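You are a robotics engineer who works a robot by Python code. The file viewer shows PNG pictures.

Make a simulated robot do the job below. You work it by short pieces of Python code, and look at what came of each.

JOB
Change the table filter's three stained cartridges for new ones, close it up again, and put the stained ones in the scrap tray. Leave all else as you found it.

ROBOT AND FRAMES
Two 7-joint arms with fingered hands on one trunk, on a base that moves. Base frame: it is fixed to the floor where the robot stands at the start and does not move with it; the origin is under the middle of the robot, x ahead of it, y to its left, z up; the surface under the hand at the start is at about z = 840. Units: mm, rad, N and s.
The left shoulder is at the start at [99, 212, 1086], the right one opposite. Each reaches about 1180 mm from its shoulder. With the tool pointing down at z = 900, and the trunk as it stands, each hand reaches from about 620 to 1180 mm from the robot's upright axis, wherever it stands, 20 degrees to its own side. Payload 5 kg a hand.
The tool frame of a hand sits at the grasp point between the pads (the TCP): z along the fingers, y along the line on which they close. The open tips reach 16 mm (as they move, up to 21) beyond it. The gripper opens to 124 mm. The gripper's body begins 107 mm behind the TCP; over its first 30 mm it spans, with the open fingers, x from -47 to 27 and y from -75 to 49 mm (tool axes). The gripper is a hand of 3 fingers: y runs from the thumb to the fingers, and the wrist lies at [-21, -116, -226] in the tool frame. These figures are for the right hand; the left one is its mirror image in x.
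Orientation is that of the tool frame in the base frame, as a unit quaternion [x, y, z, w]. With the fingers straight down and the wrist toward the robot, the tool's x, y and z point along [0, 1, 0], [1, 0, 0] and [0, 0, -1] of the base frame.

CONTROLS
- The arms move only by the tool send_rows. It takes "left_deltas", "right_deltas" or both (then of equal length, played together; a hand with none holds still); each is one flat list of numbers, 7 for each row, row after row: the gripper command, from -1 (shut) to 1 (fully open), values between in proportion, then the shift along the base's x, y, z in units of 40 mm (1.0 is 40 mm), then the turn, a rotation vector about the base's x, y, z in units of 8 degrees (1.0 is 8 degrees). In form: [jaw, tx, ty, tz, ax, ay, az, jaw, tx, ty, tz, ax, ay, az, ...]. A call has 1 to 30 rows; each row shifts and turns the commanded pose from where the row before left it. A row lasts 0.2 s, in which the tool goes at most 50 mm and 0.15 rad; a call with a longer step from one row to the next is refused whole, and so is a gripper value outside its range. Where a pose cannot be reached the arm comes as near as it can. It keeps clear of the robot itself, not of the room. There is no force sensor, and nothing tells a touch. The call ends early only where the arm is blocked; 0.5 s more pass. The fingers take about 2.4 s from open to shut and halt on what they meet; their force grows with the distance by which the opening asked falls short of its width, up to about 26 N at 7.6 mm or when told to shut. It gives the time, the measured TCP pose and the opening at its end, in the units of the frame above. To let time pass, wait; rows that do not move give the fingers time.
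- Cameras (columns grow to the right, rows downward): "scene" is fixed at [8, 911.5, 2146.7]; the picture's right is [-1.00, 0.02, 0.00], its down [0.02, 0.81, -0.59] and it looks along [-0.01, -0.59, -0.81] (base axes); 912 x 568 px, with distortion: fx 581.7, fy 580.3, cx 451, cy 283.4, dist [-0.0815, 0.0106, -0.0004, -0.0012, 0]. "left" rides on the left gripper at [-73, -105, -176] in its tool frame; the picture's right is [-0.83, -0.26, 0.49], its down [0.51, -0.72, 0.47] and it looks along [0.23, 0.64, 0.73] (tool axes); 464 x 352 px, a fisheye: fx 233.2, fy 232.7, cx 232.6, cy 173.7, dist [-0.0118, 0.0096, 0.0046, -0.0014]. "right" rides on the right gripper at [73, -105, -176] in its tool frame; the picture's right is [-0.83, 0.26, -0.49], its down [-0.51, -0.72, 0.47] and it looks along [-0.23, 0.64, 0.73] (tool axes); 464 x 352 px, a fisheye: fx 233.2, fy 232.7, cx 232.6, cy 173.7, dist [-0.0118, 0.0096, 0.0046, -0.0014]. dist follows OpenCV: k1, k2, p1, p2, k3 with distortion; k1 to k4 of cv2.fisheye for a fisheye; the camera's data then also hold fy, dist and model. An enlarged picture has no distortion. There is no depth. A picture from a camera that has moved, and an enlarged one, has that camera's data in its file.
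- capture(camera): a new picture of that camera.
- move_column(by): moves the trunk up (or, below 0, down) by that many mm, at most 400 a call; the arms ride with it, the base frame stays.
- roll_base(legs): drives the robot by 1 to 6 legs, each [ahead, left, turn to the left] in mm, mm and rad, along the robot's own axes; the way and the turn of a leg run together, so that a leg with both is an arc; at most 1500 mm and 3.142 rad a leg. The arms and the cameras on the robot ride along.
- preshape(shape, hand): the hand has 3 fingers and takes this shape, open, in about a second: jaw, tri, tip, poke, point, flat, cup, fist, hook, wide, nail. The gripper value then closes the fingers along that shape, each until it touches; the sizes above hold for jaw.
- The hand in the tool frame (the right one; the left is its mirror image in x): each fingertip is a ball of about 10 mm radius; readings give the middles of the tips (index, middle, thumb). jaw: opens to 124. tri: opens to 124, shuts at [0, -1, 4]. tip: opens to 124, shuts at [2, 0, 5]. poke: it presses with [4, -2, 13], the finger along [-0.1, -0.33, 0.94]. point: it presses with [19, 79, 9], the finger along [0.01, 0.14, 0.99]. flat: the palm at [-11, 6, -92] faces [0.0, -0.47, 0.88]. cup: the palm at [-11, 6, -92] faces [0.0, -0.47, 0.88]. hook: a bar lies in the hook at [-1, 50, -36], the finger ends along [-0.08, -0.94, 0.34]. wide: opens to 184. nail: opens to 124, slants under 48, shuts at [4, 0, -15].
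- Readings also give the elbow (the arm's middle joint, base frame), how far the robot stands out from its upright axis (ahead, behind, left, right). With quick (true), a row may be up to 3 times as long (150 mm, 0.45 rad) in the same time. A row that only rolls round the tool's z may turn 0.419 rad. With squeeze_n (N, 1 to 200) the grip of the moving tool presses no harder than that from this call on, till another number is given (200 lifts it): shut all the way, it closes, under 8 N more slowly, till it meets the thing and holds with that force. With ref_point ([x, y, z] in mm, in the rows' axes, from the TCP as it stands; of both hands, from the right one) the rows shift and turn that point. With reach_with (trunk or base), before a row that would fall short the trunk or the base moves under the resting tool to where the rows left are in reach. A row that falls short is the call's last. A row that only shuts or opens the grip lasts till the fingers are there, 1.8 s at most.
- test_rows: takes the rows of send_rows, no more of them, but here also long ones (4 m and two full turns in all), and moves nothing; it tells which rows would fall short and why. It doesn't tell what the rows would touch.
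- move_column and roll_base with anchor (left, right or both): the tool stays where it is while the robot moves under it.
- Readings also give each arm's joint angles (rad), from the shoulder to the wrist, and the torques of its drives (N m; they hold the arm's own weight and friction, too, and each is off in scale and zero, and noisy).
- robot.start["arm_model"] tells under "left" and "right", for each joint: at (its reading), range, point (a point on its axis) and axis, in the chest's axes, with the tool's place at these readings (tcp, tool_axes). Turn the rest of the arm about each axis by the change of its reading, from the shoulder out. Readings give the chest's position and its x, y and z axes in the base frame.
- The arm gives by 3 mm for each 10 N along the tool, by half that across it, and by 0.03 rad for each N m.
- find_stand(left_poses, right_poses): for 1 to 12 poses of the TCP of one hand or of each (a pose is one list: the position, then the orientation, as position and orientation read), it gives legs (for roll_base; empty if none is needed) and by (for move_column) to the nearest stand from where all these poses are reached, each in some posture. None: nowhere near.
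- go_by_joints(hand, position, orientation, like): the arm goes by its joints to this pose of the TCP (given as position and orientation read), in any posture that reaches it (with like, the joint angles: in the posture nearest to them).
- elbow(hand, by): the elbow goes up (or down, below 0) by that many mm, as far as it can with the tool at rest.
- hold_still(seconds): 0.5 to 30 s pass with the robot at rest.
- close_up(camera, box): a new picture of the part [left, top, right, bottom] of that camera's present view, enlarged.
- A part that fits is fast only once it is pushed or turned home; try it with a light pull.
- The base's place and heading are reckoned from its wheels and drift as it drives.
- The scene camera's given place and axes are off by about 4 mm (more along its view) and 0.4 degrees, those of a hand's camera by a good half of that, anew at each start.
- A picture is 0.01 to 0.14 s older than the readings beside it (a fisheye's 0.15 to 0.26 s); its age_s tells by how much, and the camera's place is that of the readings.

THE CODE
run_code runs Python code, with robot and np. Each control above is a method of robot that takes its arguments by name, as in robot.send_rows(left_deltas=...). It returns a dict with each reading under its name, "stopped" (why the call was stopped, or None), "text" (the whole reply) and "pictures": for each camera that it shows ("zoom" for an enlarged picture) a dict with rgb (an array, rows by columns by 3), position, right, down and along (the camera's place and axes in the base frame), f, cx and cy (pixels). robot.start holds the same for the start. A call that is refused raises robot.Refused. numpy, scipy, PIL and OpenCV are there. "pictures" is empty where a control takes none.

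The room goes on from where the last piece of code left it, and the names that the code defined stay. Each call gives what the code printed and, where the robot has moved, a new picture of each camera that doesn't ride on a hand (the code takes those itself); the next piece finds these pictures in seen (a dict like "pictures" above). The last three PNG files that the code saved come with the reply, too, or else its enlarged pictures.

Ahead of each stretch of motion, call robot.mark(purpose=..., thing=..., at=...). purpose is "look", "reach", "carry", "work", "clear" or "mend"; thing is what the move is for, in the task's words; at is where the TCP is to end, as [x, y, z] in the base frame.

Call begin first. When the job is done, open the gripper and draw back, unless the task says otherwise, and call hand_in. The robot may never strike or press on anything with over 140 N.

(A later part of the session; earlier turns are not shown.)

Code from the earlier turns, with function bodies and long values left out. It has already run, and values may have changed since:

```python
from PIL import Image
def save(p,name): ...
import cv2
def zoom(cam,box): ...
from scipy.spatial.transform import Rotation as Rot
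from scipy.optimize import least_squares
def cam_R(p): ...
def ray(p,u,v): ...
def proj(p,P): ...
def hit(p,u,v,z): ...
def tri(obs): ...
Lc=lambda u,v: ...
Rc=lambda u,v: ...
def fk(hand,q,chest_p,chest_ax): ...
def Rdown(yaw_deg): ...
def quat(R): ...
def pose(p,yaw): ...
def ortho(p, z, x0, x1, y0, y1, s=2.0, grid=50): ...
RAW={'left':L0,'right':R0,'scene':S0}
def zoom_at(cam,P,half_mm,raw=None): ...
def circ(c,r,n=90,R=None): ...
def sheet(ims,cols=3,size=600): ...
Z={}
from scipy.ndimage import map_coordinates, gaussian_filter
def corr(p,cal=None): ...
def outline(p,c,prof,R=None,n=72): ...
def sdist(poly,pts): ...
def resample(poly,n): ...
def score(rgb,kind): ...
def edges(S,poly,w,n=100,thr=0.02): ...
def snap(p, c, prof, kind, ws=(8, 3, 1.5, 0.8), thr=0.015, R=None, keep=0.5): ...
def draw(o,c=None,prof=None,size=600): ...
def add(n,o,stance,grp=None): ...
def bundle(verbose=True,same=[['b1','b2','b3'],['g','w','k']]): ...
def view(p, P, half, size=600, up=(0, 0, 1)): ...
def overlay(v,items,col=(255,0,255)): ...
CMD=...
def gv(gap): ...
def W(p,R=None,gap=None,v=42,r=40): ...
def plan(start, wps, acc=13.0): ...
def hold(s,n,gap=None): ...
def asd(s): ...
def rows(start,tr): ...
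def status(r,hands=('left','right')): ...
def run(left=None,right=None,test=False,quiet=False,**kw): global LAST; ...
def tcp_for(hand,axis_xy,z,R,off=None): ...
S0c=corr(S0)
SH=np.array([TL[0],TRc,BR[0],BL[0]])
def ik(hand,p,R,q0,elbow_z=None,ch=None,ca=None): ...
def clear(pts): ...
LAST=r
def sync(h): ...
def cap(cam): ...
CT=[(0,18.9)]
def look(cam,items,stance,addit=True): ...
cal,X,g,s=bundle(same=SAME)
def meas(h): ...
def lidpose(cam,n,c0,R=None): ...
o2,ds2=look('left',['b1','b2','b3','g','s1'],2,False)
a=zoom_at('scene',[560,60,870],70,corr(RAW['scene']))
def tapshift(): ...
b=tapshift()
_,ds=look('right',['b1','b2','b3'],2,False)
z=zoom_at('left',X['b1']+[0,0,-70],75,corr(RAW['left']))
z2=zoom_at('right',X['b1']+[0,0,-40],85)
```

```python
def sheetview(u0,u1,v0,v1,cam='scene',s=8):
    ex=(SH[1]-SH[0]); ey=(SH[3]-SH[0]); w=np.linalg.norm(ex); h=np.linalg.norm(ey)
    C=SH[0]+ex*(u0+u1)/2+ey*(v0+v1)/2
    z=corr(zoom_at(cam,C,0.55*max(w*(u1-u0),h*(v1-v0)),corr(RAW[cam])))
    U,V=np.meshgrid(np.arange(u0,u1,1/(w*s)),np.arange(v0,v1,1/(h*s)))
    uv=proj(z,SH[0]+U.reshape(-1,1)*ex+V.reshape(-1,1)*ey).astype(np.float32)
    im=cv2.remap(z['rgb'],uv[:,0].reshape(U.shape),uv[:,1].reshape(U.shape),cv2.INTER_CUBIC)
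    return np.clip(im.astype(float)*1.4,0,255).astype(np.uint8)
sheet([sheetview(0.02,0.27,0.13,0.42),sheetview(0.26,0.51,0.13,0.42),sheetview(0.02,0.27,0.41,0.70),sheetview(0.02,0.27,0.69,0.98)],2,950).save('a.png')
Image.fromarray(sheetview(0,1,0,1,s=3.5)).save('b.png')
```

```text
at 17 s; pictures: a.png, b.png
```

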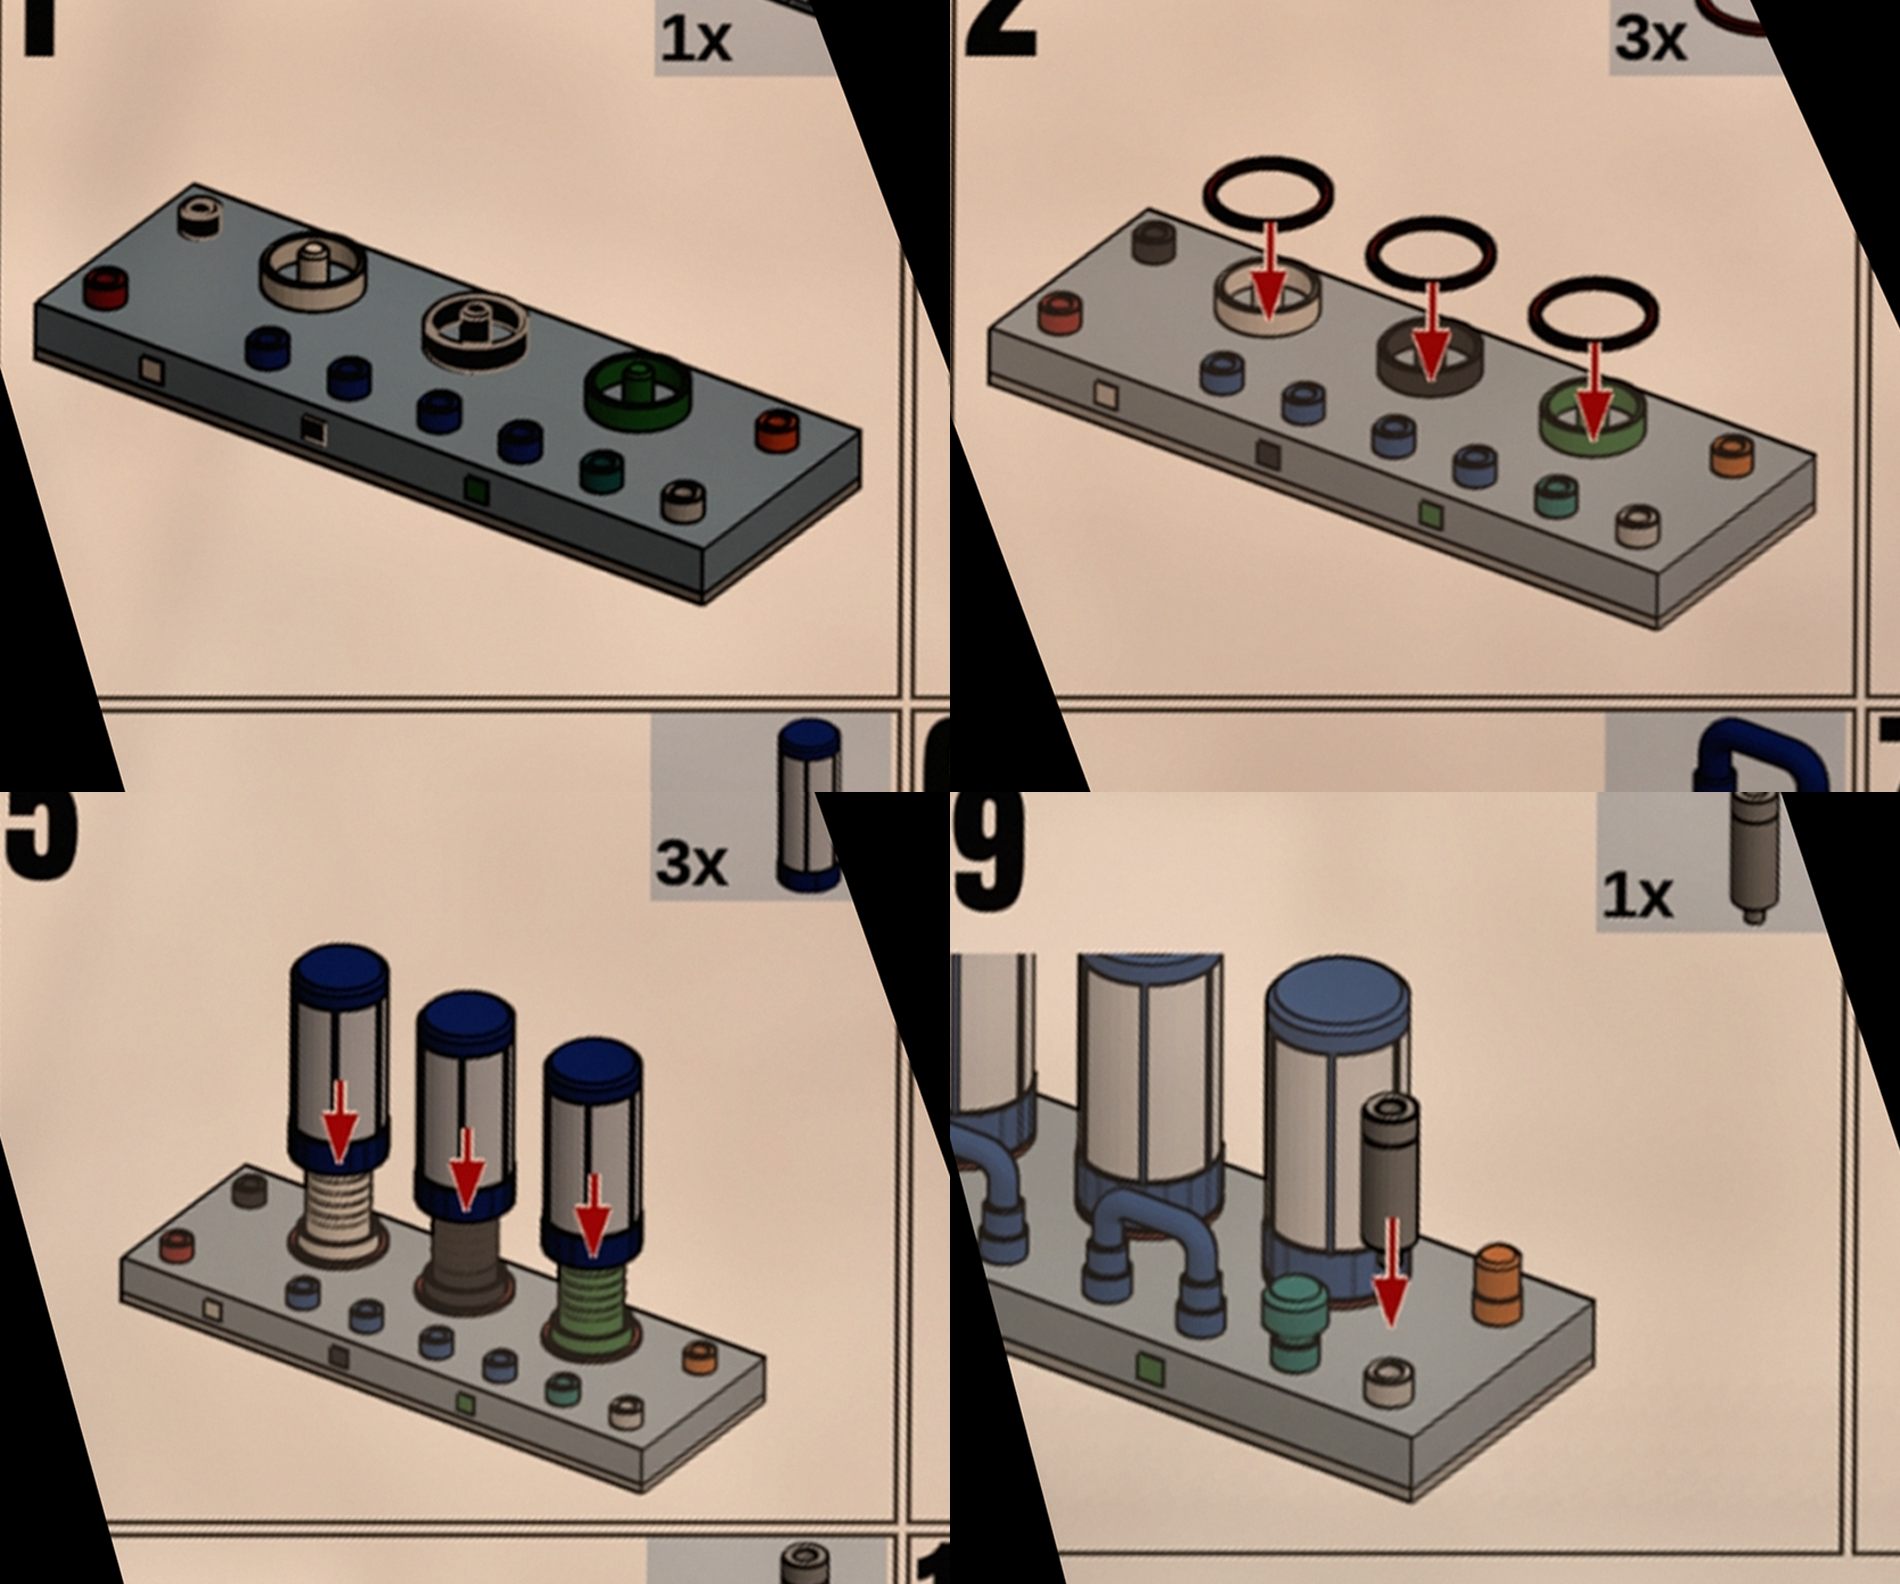

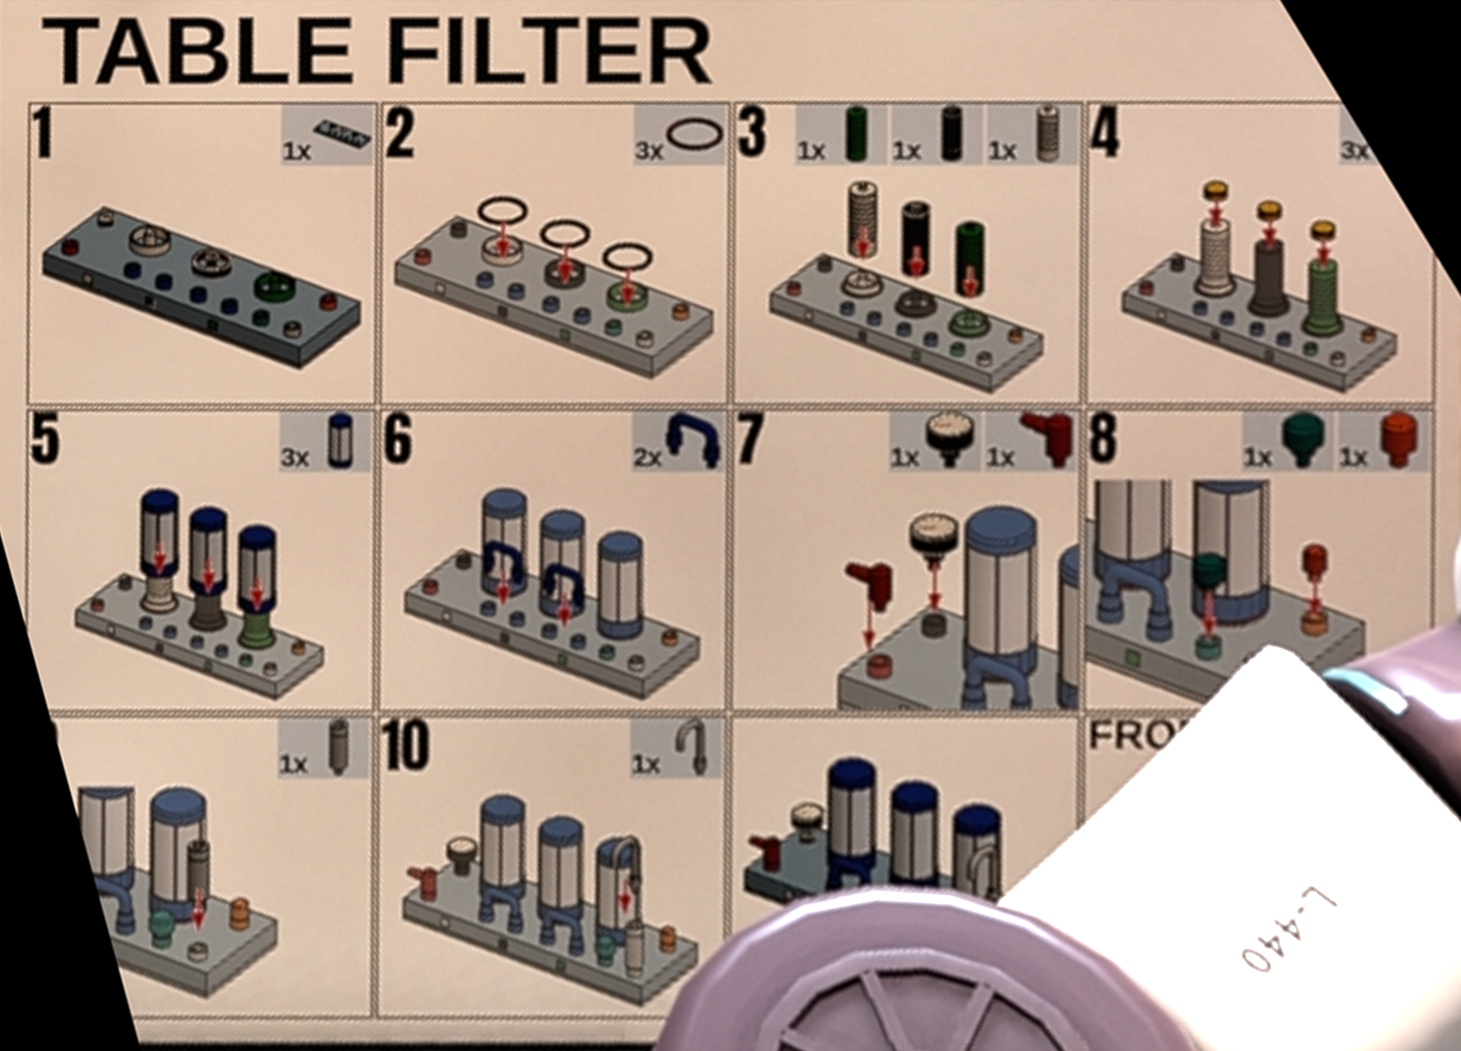

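```python
def flex(cam,names):
    # true minus read camera place, from fixed lids
    o,_=look(cam,names,9,False)
    return o
robot.mark(purpose='work',thing='sediment bowl',at=[623,31,1012])
run(left=plan(CMD['left'],[W(CMD['left']['p']+[-0.3,2.6,0],v=1.5)])); print(LAST['left_joint torques'])
tapshift(); cap('left'); cap('right')
_,ds=look('right',['b1','b2','b3'],2,False); look('left',['b2','b3'],2,False)
z=zoom_at('left',X['b1']+[0,0,-70],75,corr(RAW['left'])); z2=zoom_at('right',X['b1']+[0,0,-40],85)
sheet([z['rgb'],z2['rgb']],2,800).save('b.png')
```

```text
left at [ 623.5   30.7 1004. ] meas-cmd [ 1.07 -1.56 -8.7 ] rot mrad [ 1.34 -3.48  0.67] gap 42.0 
   tips [[-11.0, 31.9, 4.7], [14.7, 32.8, 5.3], [-2.2, -34.0, 3.6]] q [1.333, 0.675, -1.257, 2.133, 0.618, -1.543, 1.213] elbow [387.5, 481.8, 1157.5]
t 17.3 chest [16.8, -1.2, 1347.2] base [-0.5, 0.4, 0.002] stopped None
[48.7, 3.19, 27.79, 9.5, -4.51, 1.02, 0.05]
{'tap': (-1.41, 0.7, 0.99), 'corner': (-1.64, 2.11, 1.0), 'sock': (0.0, 0.0, 1.0), 'sock2': (0.0, 0.0, 1.0)}
b1 right lateral [-0.62  1.35  1.11] range -10.5 64 0.19
b2 right lateral [-0.48  0.81  0.42] range -1.3 93 0.17
b3 right lateral [-0.85  0.5  -0.09] range 0.9 93 0.1
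b2 left lateral [0.85 1.31 0.31] range -2.6 97 0.14
b3 left lateral [ 0.45  0.39 -0.01] range -1.4 97 0.12
at 17 s; pictures: scene, b.png
```

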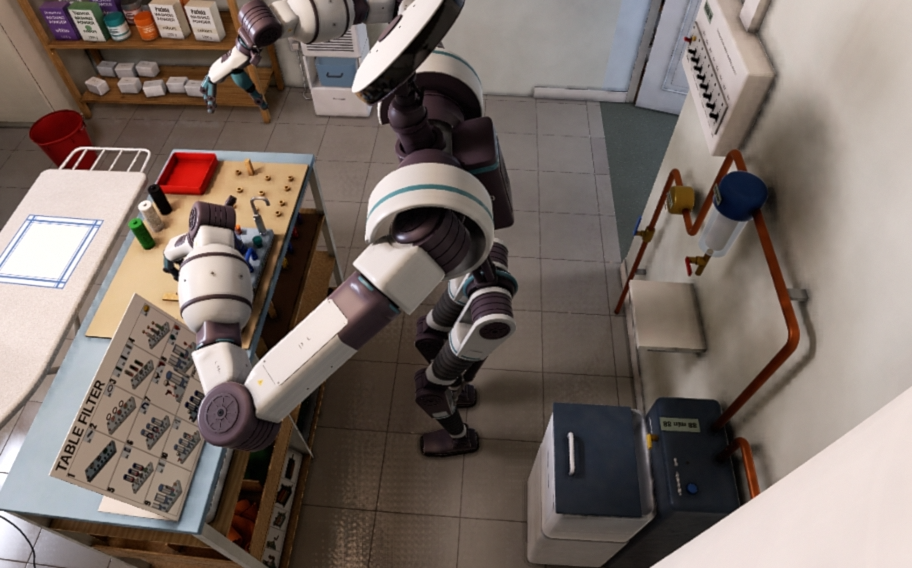

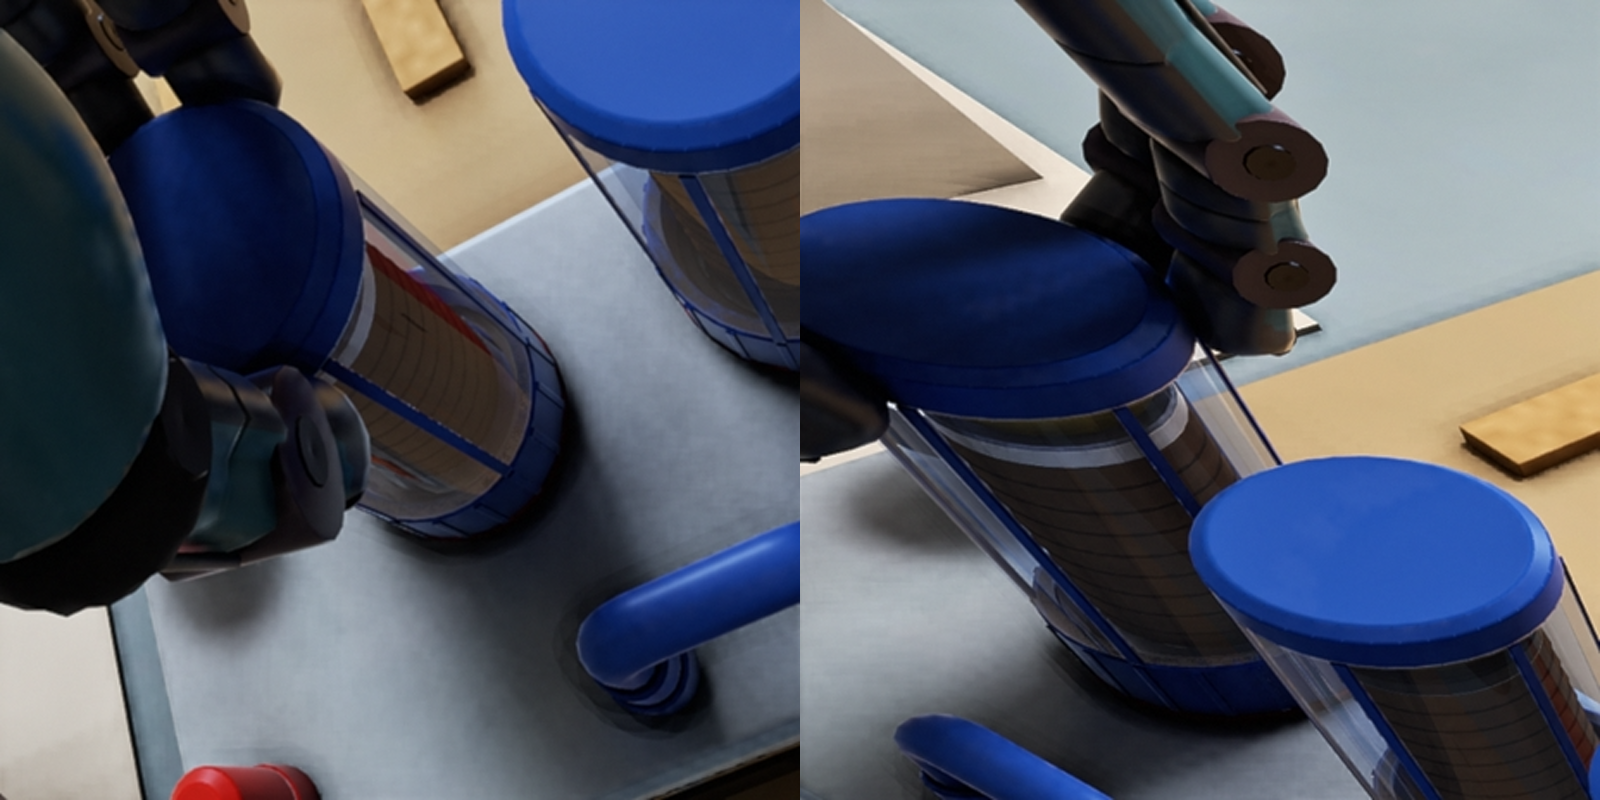

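```python
def twist(start,axis_xy,deg,dz=0,n=None):
    n=n or max(2,int(np.ceil(abs(deg)/4))); out=[]; A=np.r_[axis_xy[:2],0]
    for k in range(1,n+1):
        f=k/n; Rz=Rot.from_euler('z',deg*f,degrees=True).as_matrix()
        out.append((A+Rz@(start['p']-A)+[0,0,dz*f],Rz@start['R'],start['gap']))
    return out
robot.mark(purpose='work',thing='sediment bowl',at=[623,31,997])
tr=plan(CMD['left'],[W(CMD['left']['p']+[0.3,-1.5,-16],v=6)])
ax=tr[-1][0]+tr[-1][1]@np.array([3,0,0])
tr+=twist(asd(tr[-1]),ax,16)
run(left=tr); print(LAST['left_joint torques'])
tapshift(); cap('left'); cap('right')
_,ds=look('right',['b1','b2','b3'],2,False); look('left',['b2','b3'],2,False)
z=zoom_at('left',X['b1']+[0,0,-70],75,corr(RAW['left'])); z2=zoom_at('right',X['b1']+[0,0,-40],85)
sheet([z['rgb'],z2['rgb']],2,800).save('b.png')
```

```text
left at [624.5  31.6 998.6] meas-cmd [0.93 0.8  1.9 ] rot mrad [-7.4  -8.32 -2.54] gap 43.0 
   tips [[-8.1, 32.5, 4.7], [15.4, 33.0, 5.2], [1.1, -34.1, 4.3]] q [1.309, 0.604, -1.251, 2.11, 0.536, -1.735, 1.445] elbow [398.2, 454.9, 1143.2]
t 19.2 chest [16.2, 0.5, 1345.9] base [-0.5, 0.4, 0.002] stopped None
[34.3, 0.58, 16.12, 5.66, -1.68, 1.01, 0.09]
{'tap': (-2.11, 2.81, 0.99), 'corner': (-1.88, 2.81, 1.0), 'sock': (0.0, 0.0, 1.0), 'sock2': (0.0, 0.0, 1.0)}
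b1 right lateral [0.2  0.93 1.05] range -2.1 69 0.18
b2 right lateral [0.33 1.35 1.19] range 3.6 95 0.14
b3 right lateral [0.35 2.15 1.27] range 5.2 92 0.1
b2 left lateral [3.85 3.46 1.85] range -0.3 94 0.15
b3 left lateral [7.57 2.77 1.75] range -0.6 94 0.1
at 19 s; pictures: scene, b.png
```

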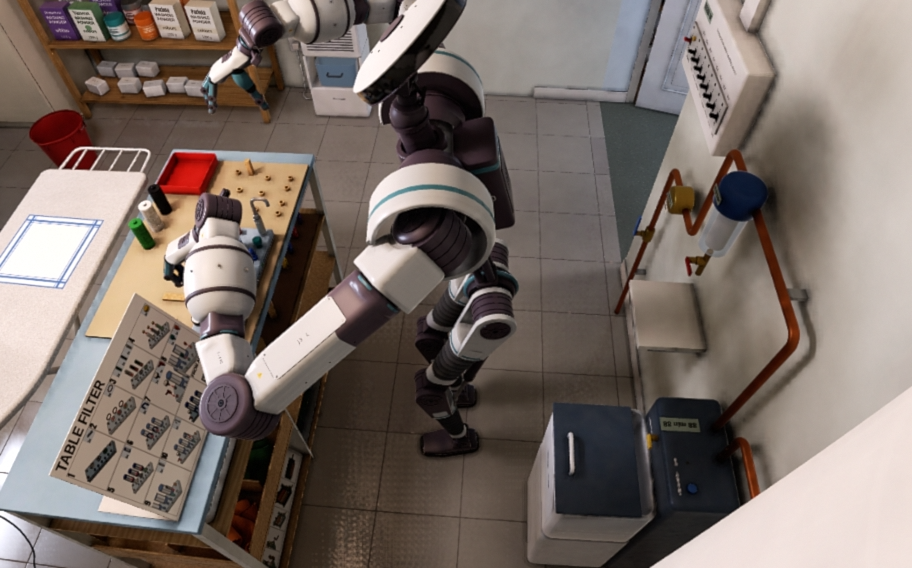

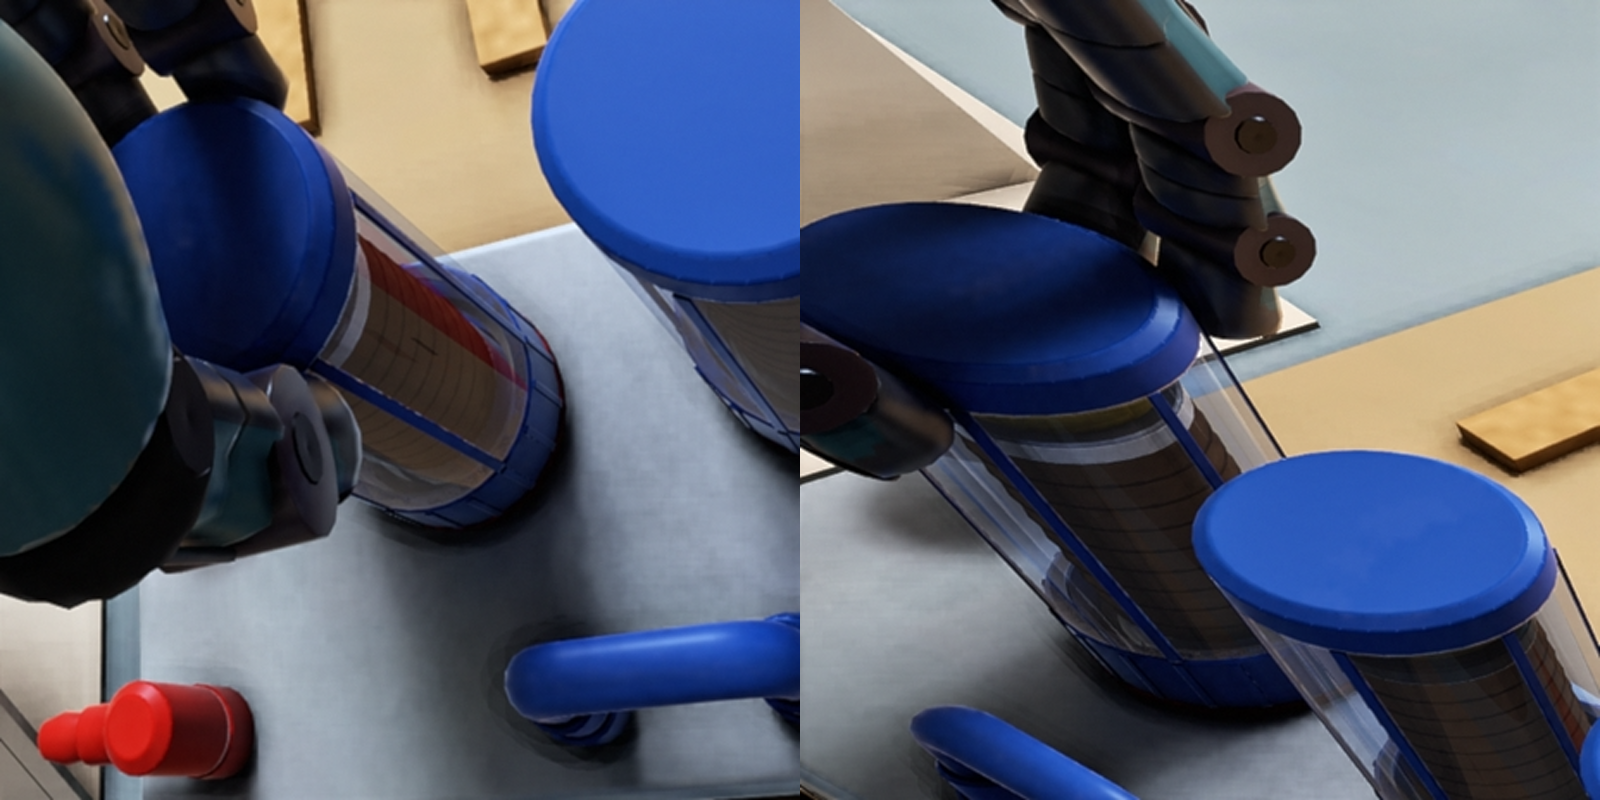

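```python
def snap2(cam,n,c0=None,wide=True):
    raw=corr(RAW[cam]); c0=X[n] if c0 is None else c0
    if n in 'gwk':
        z=zoom_at(cam,c0,45,raw)
        # coarse search by edge strength along the outline
        S=score(z['rgb'],'any'); G=np.sqrt(sum(cv2.Sobel(S[...,k],cv2.CV_64F,1,0)**2+cv2.Sobel(S[...,k],cv2.CV_64F,0,1)**2 for k in range(3))); G=np.minimum(G,np.percentile(G,97)).astype(np.float32)
        poly=outline(corr(z),c0,CT); poly2=outline(corr(z),c0+[0,0,7],[(0,5.5)])
        M=np.zeros(G.shape,np.float32); cv2.polylines(M,[poly.round().astype(np.int32)],True,1,2)
        x0,y0=np.maximum(poly.min(0).astype(int)-3,0); x1,y1=poly.max(0).astype(int)+4
        T=M[y0:y1,x0:x1].copy(); In=np.zeros_like(M); cv2.fillPoly(In,[outline(corr(z),c0,[(0,16.5)]).round().astype(np.int32)],1); cv2.fillPoly(In,[outline(corr(z),c0,[(0,9),(9,8)]).round().astype(np.int32)],0)
        T=T/T.sum()-1.0*In[y0:y1,x0:x1]/In[y0:y1,x0:x1].sum()
        r=cv2.matchTemplate(G,T,cv2.TM_CCORR); _,_,_,(u,v)=cv2.minMaxLoc(r)
        uv=proj(corr(z),c0)[0]+[u-x0,v-y0]; d=ray(corr(z),*uv); c1=corr(z)['position']+d*np.linalg.norm(c0-corr(z)['position'])
        return snap(z,c1,CT,'any',ws=(1.2,0.7,0.5))
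    if n[0]=='s':
        z=zoom_at(cam,c0,30,raw); S=gaussian_filter(z['rgb'].astype(float).mean(2),5); v,u=np.unravel_index(S.argmin(),S.shape)
        return snap(z,hit(corr(z),u,v,c0[2]),[(0,5.2)],'dark',ws=(2.5,1.2,0.6))
def truepose(cam,names,show=None):
    obs={n:snap2(cam,n) for n in names}; p,R=meas(cam)
    def res(x):
        Rx=Rot.from_rotvec(x[3:]*1e-3).as_matrix(); r=[]
        for n,o in obs.items():
            pc=corr(o['p']); c=p+x[:3]+Rx@(pc['position']-p); d=o['c']-pc['position']; d=Rx@d/np.linalg.norm(d); v=X[n]-c; r+=list((v-d*(v@d))/0.3)
        return np.r_[r,x[:2]/2,x[2]/4,x[3:]/20]
    sol=least_squares(res,np.zeros(6),loss='soft_l1'); print('flex mm',sol.x[:3],'mrad',sol.x[3:],'res',np.abs(sol.fun[:-6]).max().round(1))
    if show: sheet([draw(o) for o in obs.values()],len(obs),380).save(show)
    return sol.x
truepose('left',['g','w','s1','s2'],'a.png')
a=zoom_at('right',X['b1']+[0,0,-110],45,corr(RAW['right'])); b=zoom_at('left',X['b1']+[0,0,-110],45,corr(RAW['left']))
sheet([np.clip(view(a,X['b1']+[0,0,-110],45,800)['rgb']*1.8,0,255).astype(np.uint8),np.clip(view(b,X['b1']+[0,0,-110],45,800)['rgb']*1.8,0,255).astype(np.uint8)],2,800).save('b.png')
save(dict(rgb=cv2.resize(RAW['left']['rgb'],None,fx=2,fy=2,interpolation=cv2.INTER_CUBIC)),'c.png')
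```

```text
Traceback (most recent call last):
  File "code27", line 20, in truepose
    obs={n:snap2(cam,n) for n in names}; p,R=meas(cam)
           ~~~~~^^^^^^^
  File "code27", line 17, in snap2
    z=zoom_at(cam,c0,30,raw); S=gaussian_filter(z['rgb'].astype(float).mean(2),5); v,u=np.unravel_index(S.argmin(),S.shape)
  File "code8", line 8, in zoom_at
    z=zoom(cam,[int(round(b)) for b in box]); z['cam']=cam; return z
  File "code3", line 4, in zoom
    r=robot.close_up(camera=cam,box=box); return r['pictures']['zoom']
Refused: 468 is not a number from 0 to 464
at 19 s; pictures: 183_zoom.png, 184_zoom.png
```

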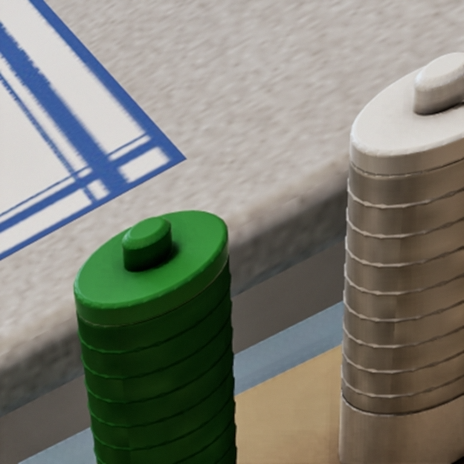

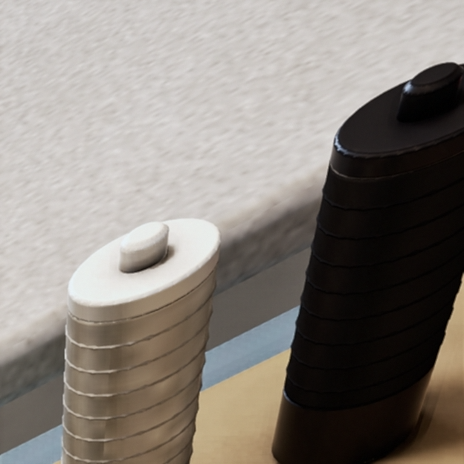

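```python
truepose('left',['g','w'],'a.png')
a=zoom_at('right',X['b1']+[0,0,-110],45,corr(RAW['right'])); b=zoom_at('left',X['b1']+[0,0,-110],45,corr(RAW['left']))
sheet([np.clip(view(a,X['b1']+[0,0,-110],45,800)['rgb']*1.8,0,255).astype(np.uint8),np.clip(view(b,X['b1']+[0,0,-110],45,800)['rgb']*1.8,0,255).astype(np.uint8)],2,800).save('b.png')
save(dict(rgb=cv2.resize(RAW['left']['rgb'],None,fx=2,fy=2,interpolation=cv2.INTER_CUBIC)),'c.png')
```

```text
flex mm [-0.02 -1.02 -1.09] mrad [  4.29   7.3  -35.13] res 0.3
at 19 s; pictures: a.png, b.png, c.png
```

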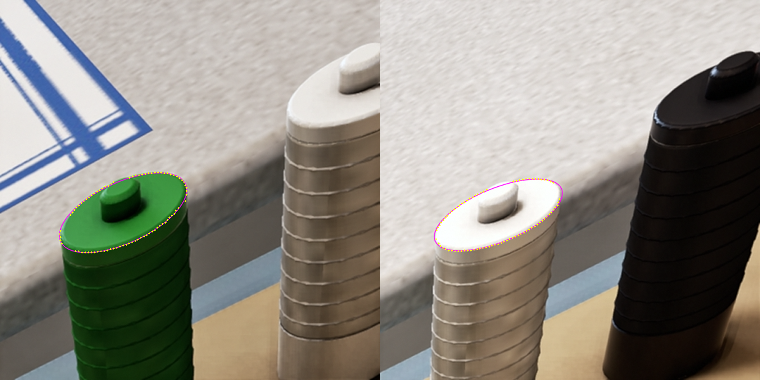

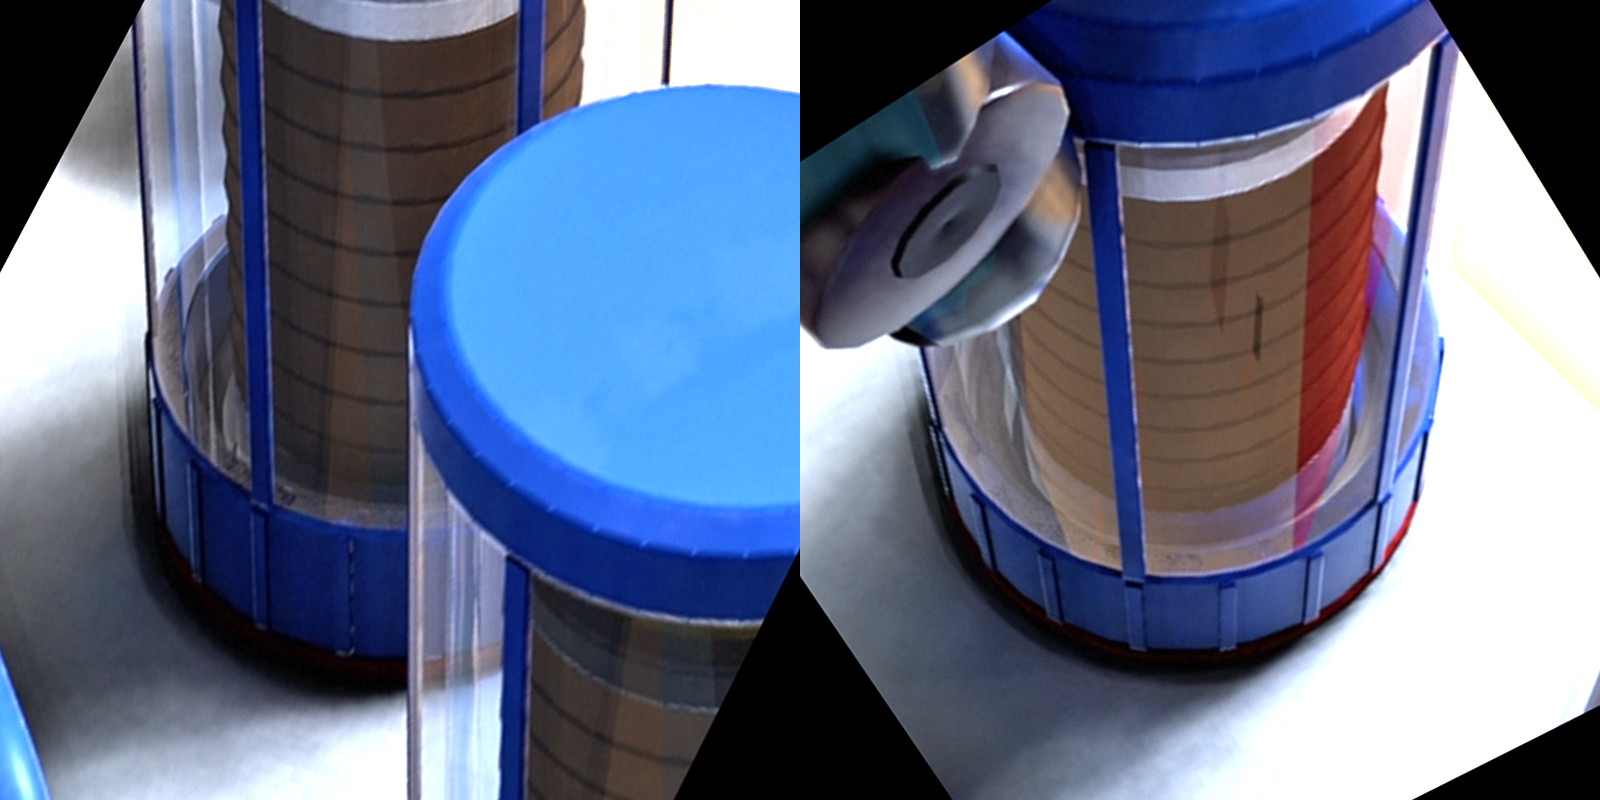

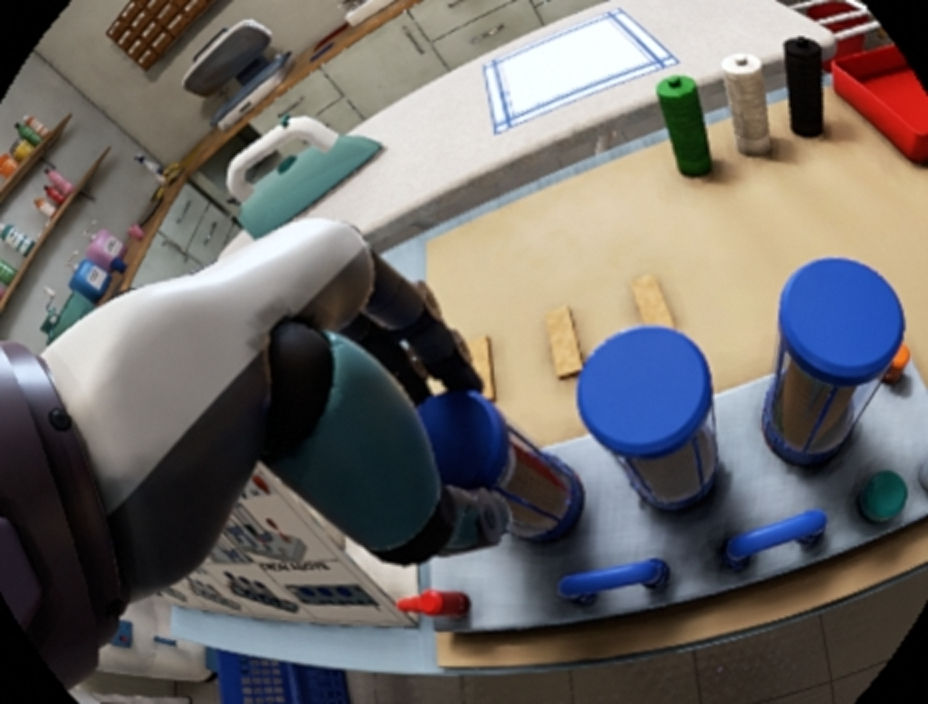

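```python
robot.mark(purpose='work',thing='sediment bowl',at=[624,32,1006])
tr=plan(CMD['left'],[W(CMD['left']['p']+[0,0.5,9],v=6)])
ax=tr[-1][0]+tr[-1][1]@np.array([3,0,0])
tr+=twist(asd(tr[-1]),ax,20,dz=4)
run(left=tr,test=True)
run(left=tr); print(LAST['left_joint torques'])
tapshift(); cap('left'); cap('right')
_,ds=look('right',['b1','b2','b3'],2,False); truepose('left',['g','w'])
z=zoom_at('left',X['b1']+[0,0,-70],75,corr(RAW['left'])); z2=zoom_at('right',X['b1']+[0,0,-40],85)
sheet([z['rgb'],z2['rgb']],2,800).save('b.png')
```

```text
7 rows: every row is in reach
left fingertips at the last pose, as now bent (base frame): [[657.0, 40.0, 1007.0], [646.0, 63.0, 1007.0], [595.0, 16.0, 1008.0]]
left at [ 626.4   30.5 1004.3] meas-cmd [ 1.86 -1.16 -5.4 ] rot mrad [-5.28 -4.83  2.19] gap 41.7 
   tips [[-10.1, 31.1, 5.0], [15.4, 33.0, 5.2], [-1.1, -33.8, 3.3]] q [1.353, 0.517, -1.283, 2.058, 0.557, -1.979, 1.763] elbow [424.8, 418.5, 1146.7]
t 21.1 chest [17.3, 0.1, 1346.1] base [-0.5, 0.4, 0.002] stopped None
[50.01, -0.88, 24.93, 9.27, -4.61, -0.49, 0.22]
{'tap': (-1.88, 1.88, 0.99), 'corner': (-1.88, 2.58, 1.0), 'sock': (0.0, 0.0, 1.0), 'sock2': (0.0, 0.0, 1.0)}
b1 right lateral [0.04 1.61 1.68] range -8.9 57 0.23
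b2 right lateral [0.41 1.44 1.3 ] range 0.9 97 0.15
b3 right lateral [0.42 1.47 0.95] range 1.6 92 0.1
flex mm [-0.03 -0.28 -0.53] mrad [ 0.11  3.83 -4.68] res 0.1
at 21 s; pictures: scene, b.png
```

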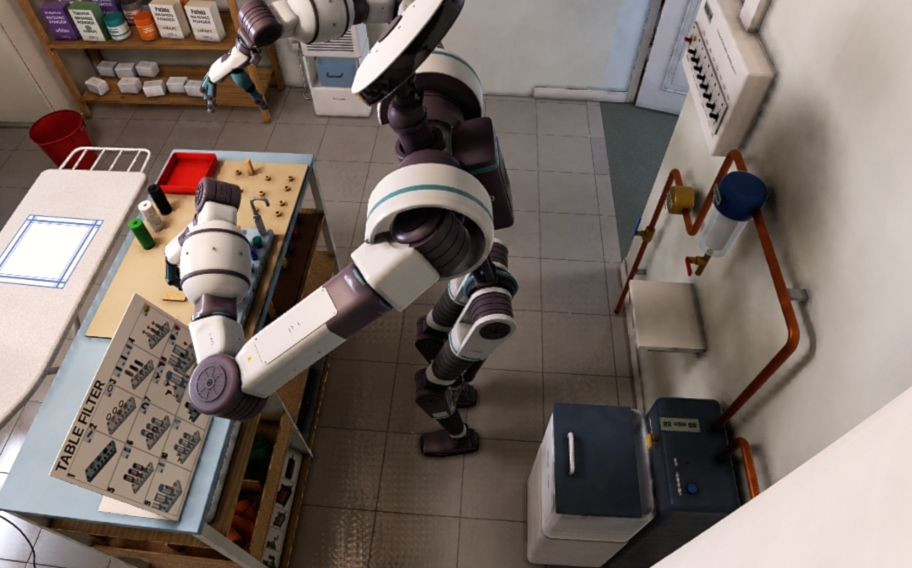

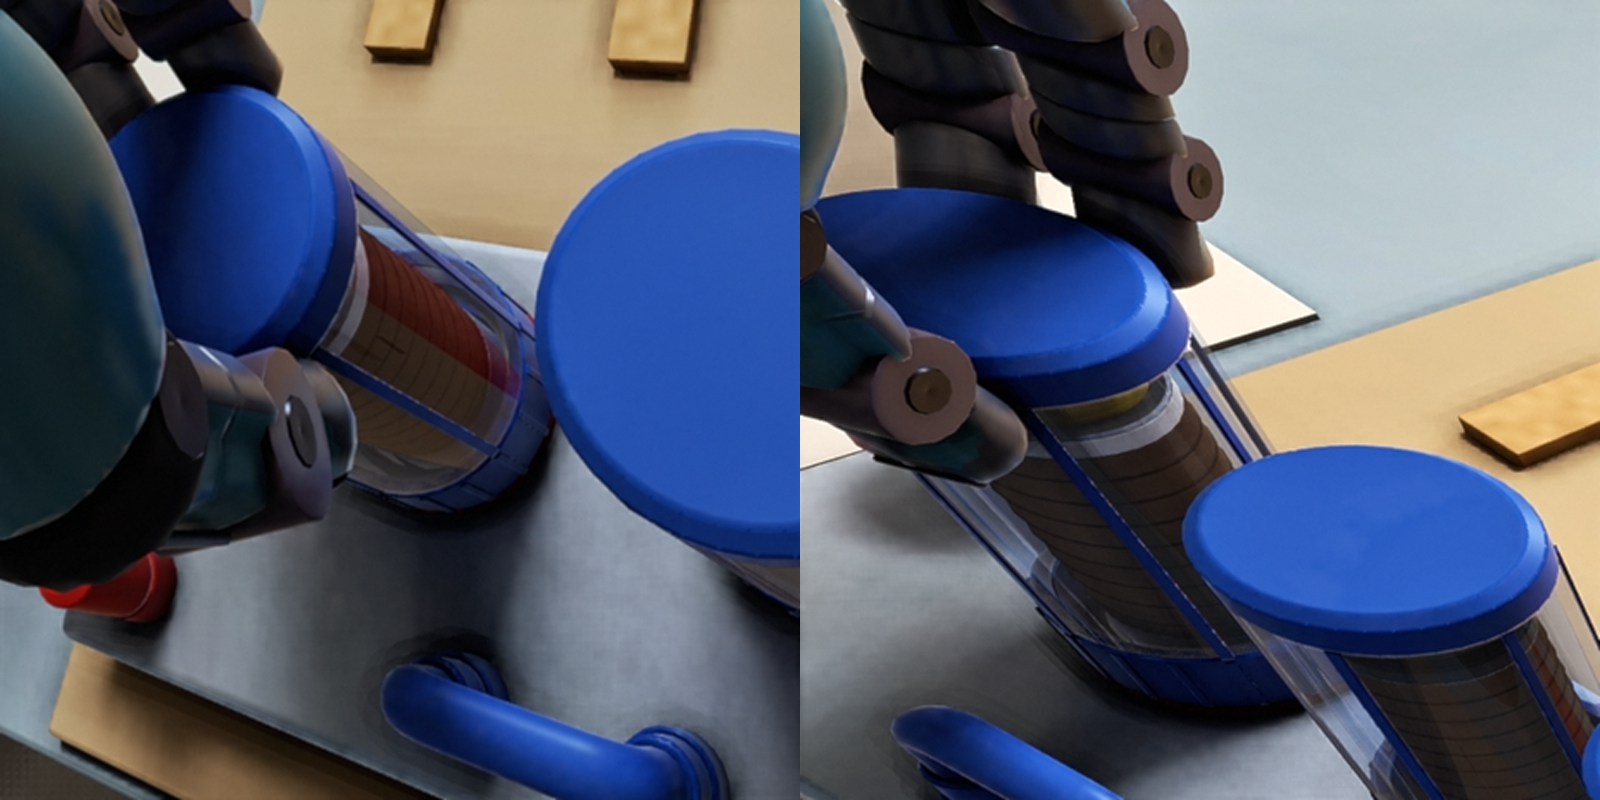

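```python
ax=CMD['left']['p']+CMD['left']['R']@np.array([3,0,0])
for d in (12,28,58): run(left=twist(CMD['left'],ax,d),test=True)
CH=np.array(LAST['chest position']); CA=np.array(LAST['chest axes'])
for h,n in [('left','b1'),('left','b3'),('right','b1'),('right','b3')]:
    print(h,n)
    q0=np.array([1.32,0.67,-1.26,2.12,0.6,-1.53,1.21]) if h=='left' else np.array(LAST['right_joint angles'])
    for sgn in (1,-1):
        q=q0.copy()
        for yaw in np.arange(0,181,20)*sgn-5.6:
            q,pts,e=ik(h,np.r_[X[n][:2],992],Rdown(yaw),q)
            print('  ',round(yaw),q,'elbow',pts[3].round(),'err',round(e,1),'sheet',clear(pts)[0])
            if e>3: break
```

```text
3 rows: every row is in reach
left fingertips at the last pose, as now bent (base frame): [[656.0, 47.0, 1007.0], [639.0, 66.0, 1007.0], [601.0, 9.0, 1008.0]]
7 rows: every row is in reach
left fingertips at the last pose, as now bent (base frame): [[652.0, 55.0, 1007.0], [630.0, 70.0, 1007.0], [608.0, 4.0, 1008.0]]
15 rows: every row is in reach
left fingertips at the last pose, as now bent (base frame): [[638.0, 66.0, 1007.0], [612.0, 68.0, 1007.0], [626.0, 1.0, 1008.0]]
left b1
   -6 [ 1.31  0.68 -1.26  2.13  0.6  -1.53  1.21] elbow [ 383.  485. 1153.] err 0.0 sheet 241.0
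   14 [ 1.29  0.58 -1.25  2.1   0.52 -1.8   1.5 ] elbow [ 399.  447. 1134.] err 0.0 sheet 246.0
   34 [ 1.35  0.51 -1.3   2.04  0.56 -2.01  1.83] elbow [ 425.  413. 1144.] err 0.0 sheet 239.0
   54 [ 1.63  0.45 -1.61  1.94  0.91 -2.01  2.36] elbow [ 472.  389. 1248.] err 0.0 sheet 235.0
   74 [ 1.75  0.38 -1.73  1.83  1.19 -2.01  2.73] elbow [ 491.  357. 1294.] err 0.0 sheet 229.0
   94 [ 1.79  0.34 -1.76  1.7   1.42 -2.01  3.  ] elbow [ 499.  336. 1309.] err 3.6 sheet 218.0
   -6 [ 1.31  0.68 -1.26  2.13  0.6  -1.53  1.21] elbow [ 383.  485. 1153.] err 0.0 sheet 241.0
   -26 [ 1.33  0.75 -1.27  2.11  0.75 -1.27  0.87] elbow [ 368.  513. 1169.] err 0.0 sheet 220.0
   -46 [ 1.36  0.79 -1.27  2.05  0.99 -1.08  0.45] elbow [ 362.  527. 1183.] err 0.0 sheet 190.0
   -66 [ 1.37  0.78 -1.25  1.95  1.29 -1.02 -0.05] elbow [ 365.  525. 1186.] err 0.0 sheet 160.0
   -86 [ 1.36  0.74 -1.21  1.84  1.55 -1.11 -0.53] elbow [ 377.  508. 1179.] err 0.0 sheet 134.0
   -106 [ 1.38  0.67 -1.19  1.72  1.73 -1.28 -0.92] elbow [ 397.  481. 1175.] err 0.0 sheet 119.0
   -126 [ 1.4   0.59 -1.2   1.61  1.83 -1.48 -1.25] elbow [ 420.  449. 1176.] err 0.0 sheet 112.0
   -146 [ 1.44  0.51 -1.24  1.52  1.87 -1.68 -1.54] elbow [ 441.  415. 1183.] err 0.0 sheet 112.0
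   -166 [ 1.48  0.44 -1.28  1.46  1.86 -1.85 -1.81] elbow [ 459.  383. 1192.] err 0.0 sheet 117.0
   -186 [ 1.52  0.38 -1.34  1.43  1.81 -2.   -2.09] elbow [ 473.  357. 1203.] err 0.0 sheet 130.0
left b3
   -6 [ 1.35  0.3  -1.34  1.96  0.51 -1.69  1.34] elbow [ 453.  320. 1128.] err 0.0 sheet 236.0
   14 [ 1.32  0.21 -1.31  1.9   0.44 -1.94  1.6 ] elbow [ 453.  276. 1112.] err 0.0 sheet 230.0
   34 [ 1.54  0.15 -1.53  1.81  0.73 -2.01  2.1 ] elbow [ 494.  250. 1200.] err 0.0 sheet 234.0
   54 [ 1.7   0.08 -1.68  1.69  1.05 -2.01  2.52] elbow [ 511.  213. 1269.] err 0.0 sheet 251.0
   74 [ 1.77  0.01 -1.75  1.56  1.32 -2.01  2.83] elbow [ 514.  182. 1301.] err 0.0 sheet 266.0
   94 [ 1.79 -0.04 -1.78  1.37  1.53 -2.01  3.  ] elbow [ 512.  157. 1311.] err 14.0 sheet 272.0
   -6 [ 1.35  0.3  -1.34  1.96  0.51 -1.69  1.34] elbow [ 453.  320. 1128.] err 0.0 sheet 236.0
   -26 [ 1.37  0.38 -1.34  1.97  0.63 -1.44  1.04] elbow [ 449.  356. 1142.] err 0.0 sheet 236.0
   -46 [ 1.4   0.43 -1.34  1.94  0.82 -1.22  0.67] elbow [ 446.  381. 1156.] err 0.0 sheet 225.0
   -66 [ 1.42  0.45 -1.33  1.87  1.08 -1.09  0.22] elbow [ 446.  389. 1165.] err 0.0 sheet 205.0
   -86 [ 1.41  0.43 -1.3   1.76  1.36 -1.1  -0.27] elbow [ 450.  378. 1163.] err 0.0 sheet 182.0
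   -106 [ 1.41  0.37 -1.26  1.64  1.58 -1.23 -0.71] elbow [ 458.  352. 1159.] err 0.0 sheet 164.0
   -126 [ 1.43  0.29 -1.25  1.51  1.72 -1.41 -1.07] elbow [ 470.  317. 1163.] err 0.0 sheet 156.0
   -146 [ 1.46  0.21 -1.27  1.39  1.8  -1.6  -1.39] elbow [ 481.  277. 1173.] err 0.0 sheet 159.0
   -166 [ 1.5   0.13 -1.31  1.29  1.82 -1.79 -1.69] elbow [ 490.  239. 1187.] err 0.0 sheet 173.0
   -186 [ 1.53  0.06 -1.37  1.22  1.8  -1.94 -1.99] elbow [ 496.  205. 1203.] err 0.0 sheet 191.0
right b1
   -6 [ 1.17  0.43 -1.11  2.05 -2.74  1.81 -1.87] elbow [ 397. -381. 1074.] err 0.0 sheet 269.0
   14 [ 1.18  0.52 -1.11  2.07 -2.6   1.57 -2.15] elbow [ 388. -420. 1089.] err 0.0 sheet 284.0
   34 [ 1.2   0.58 -1.1   2.04 -2.41  1.35 -2.49] elbow [ 381. -448. 1105.] err 0.0 sheet 292.0
   54 [ 1.23  0.61 -1.1   1.97 -2.15  1.2  -2.9 ] elbow [ 381. -460. 1118.] err 0.0 sheet 293.0
   74 [ 2.22  0.47 -2.35  1.93 -1.57  0.26 -3.  ] elbow [ 453. -404. 1481.] err 8.2 sheet 288.0
   -6 [ 1.17  0.43 -1.11  2.05 -2.74  1.81 -1.87] elbow [ 397. -381. 1074.] err 0.0 sheet 269.0
   -26 [ 1.26  0.37 -1.22  1.99 -2.71  2.01 -1.5 ] elbow [ 427. -355. 1101.] err 0.0 sheet 248.0
   -46 [ 1.59  0.34 -1.57  1.9  -2.31  2.01 -0.9 ] elbow [ 485. -339. 1226.] err 0.0 sheet 221.0
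   -66 [ 1.73  0.27 -1.71  1.78 -2.01  2.01 -0.51] elbow [ 504. -305. 1283.] err 0.0 sheet 191.0
   -86 [ 1.78  0.21 -1.76  1.66 -1.77  2.01 -0.2 ] elbow [ 510. -278. 1307.] err 0.0 sheet 161.0
   -106 [ 1.79  0.18 -1.77  1.54 -1.57  2.01  0.08] elbow [ 512. -265. 1310.] err 0.0 sheet 134.0
   -126 [ 1.76  0.18 -1.72  1.44 -1.42  2.01  0.35] elbow [ 511. -264. 1297.] err 0.0 sheet 119.0
   -146 [ 1.73  0.2  -1.68  1.38 -1.29  1.96  0.63] elbow [ 509. -274. 1285.] err 0.0 sheet 120.0
   -166 [ 1.71  0.25 -1.63  1.35 -1.18  1.87  0.91] elbow [ 505. -294. 1275.] err 0.0 sheet 138.0
   -186 [ 1.68  0.31 -1.6   1.37 -1.11  1.73  1.18] elbow [ 497. -323. 1267.] err 0.0 sheet 166.0
right b3
   -6 [ 1.02  0.8  -0.92  2.23 -2.63  1.65 -1.99] elbow [ 294. -535. 1097.] err 0.0 sheet 402.0
   14 [ 1.03  0.89 -0.91  2.21 -2.46  1.39 -2.31] elbow [ 275. -565. 1120.] err 0.0 sheet 428.0
   34 [ 1.04  0.94 -0.91  2.15 -2.22  1.19 -2.7 ] elbow [ 266. -581. 1138.] err 0.0 sheet 446.0
   54 [ 1.77  1.04 -1.77  2.06 -1.81  0.72 -3.  ] elbow [ 308. -606. 1314.] err 0.0 sheet 455.0
   74 [ 2.36  0.75 -2.57  2.09 -1.78  0.21 -3.  ] elbow [ 367. -523. 1495.] err 24.1 sheet 442.0
   -6 [ 1.02  0.8  -0.92  2.23 -2.63  1.65 -1.99] elbow [ 294. -535. 1097.] err 0.0 sheet 402.0
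   -26 [ 1.02  0.69 -0.93  2.2  -2.74  1.92 -1.73] elbow [ 316. -495. 1073.] err 0.0 sheet 368.0
   -46 [ 1.38  0.72 -1.33  2.14 -2.49  2.01 -1.15] elbow [ 383. -500. 1177.] err 0.0 sheet 331.0
   -66 [ 1.66  0.66 -1.64  2.04 -2.16  2.01 -0.66] elbow [ 430. -476. 1266.] err 0.0 sheet 293.0
   -86 [ 1.77  0.59 -1.75  1.94 -1.9   2.01 -0.31] elbow [ 452. -448. 1303.] err 0.0 sheet 260.0
   -106 [ 1.79  0.55 -1.77  1.82 -1.68  2.01 -0.01] elbow [ 462. -432. 1313.] err 0.0 sheet 239.0
   -126 [ 1.77  0.54 -1.74  1.72 -1.5   2.01  0.27] elbow [ 463. -428. 1304.] err 0.0 sheet 235.0
   -146 [ 1.74  0.55 -1.7   1.64 -1.35  1.97  0.54] elbow [ 460. -433. 1295.] err 0.0 sheet 251.0
   -166 [ 1.72  0.59 -1.66  1.59 -1.22  1.89  0.8 ] elbow [ 451. -447. 1288.] err 0.0 sheet 281.0
   -186 [ 1.7   0.64 -1.63  1.57 -1.13  1.76  1.06] elbow [ 438. -468. 1283.] err 0.0 sheet 318.0
at 21 s; pictures: scene
```

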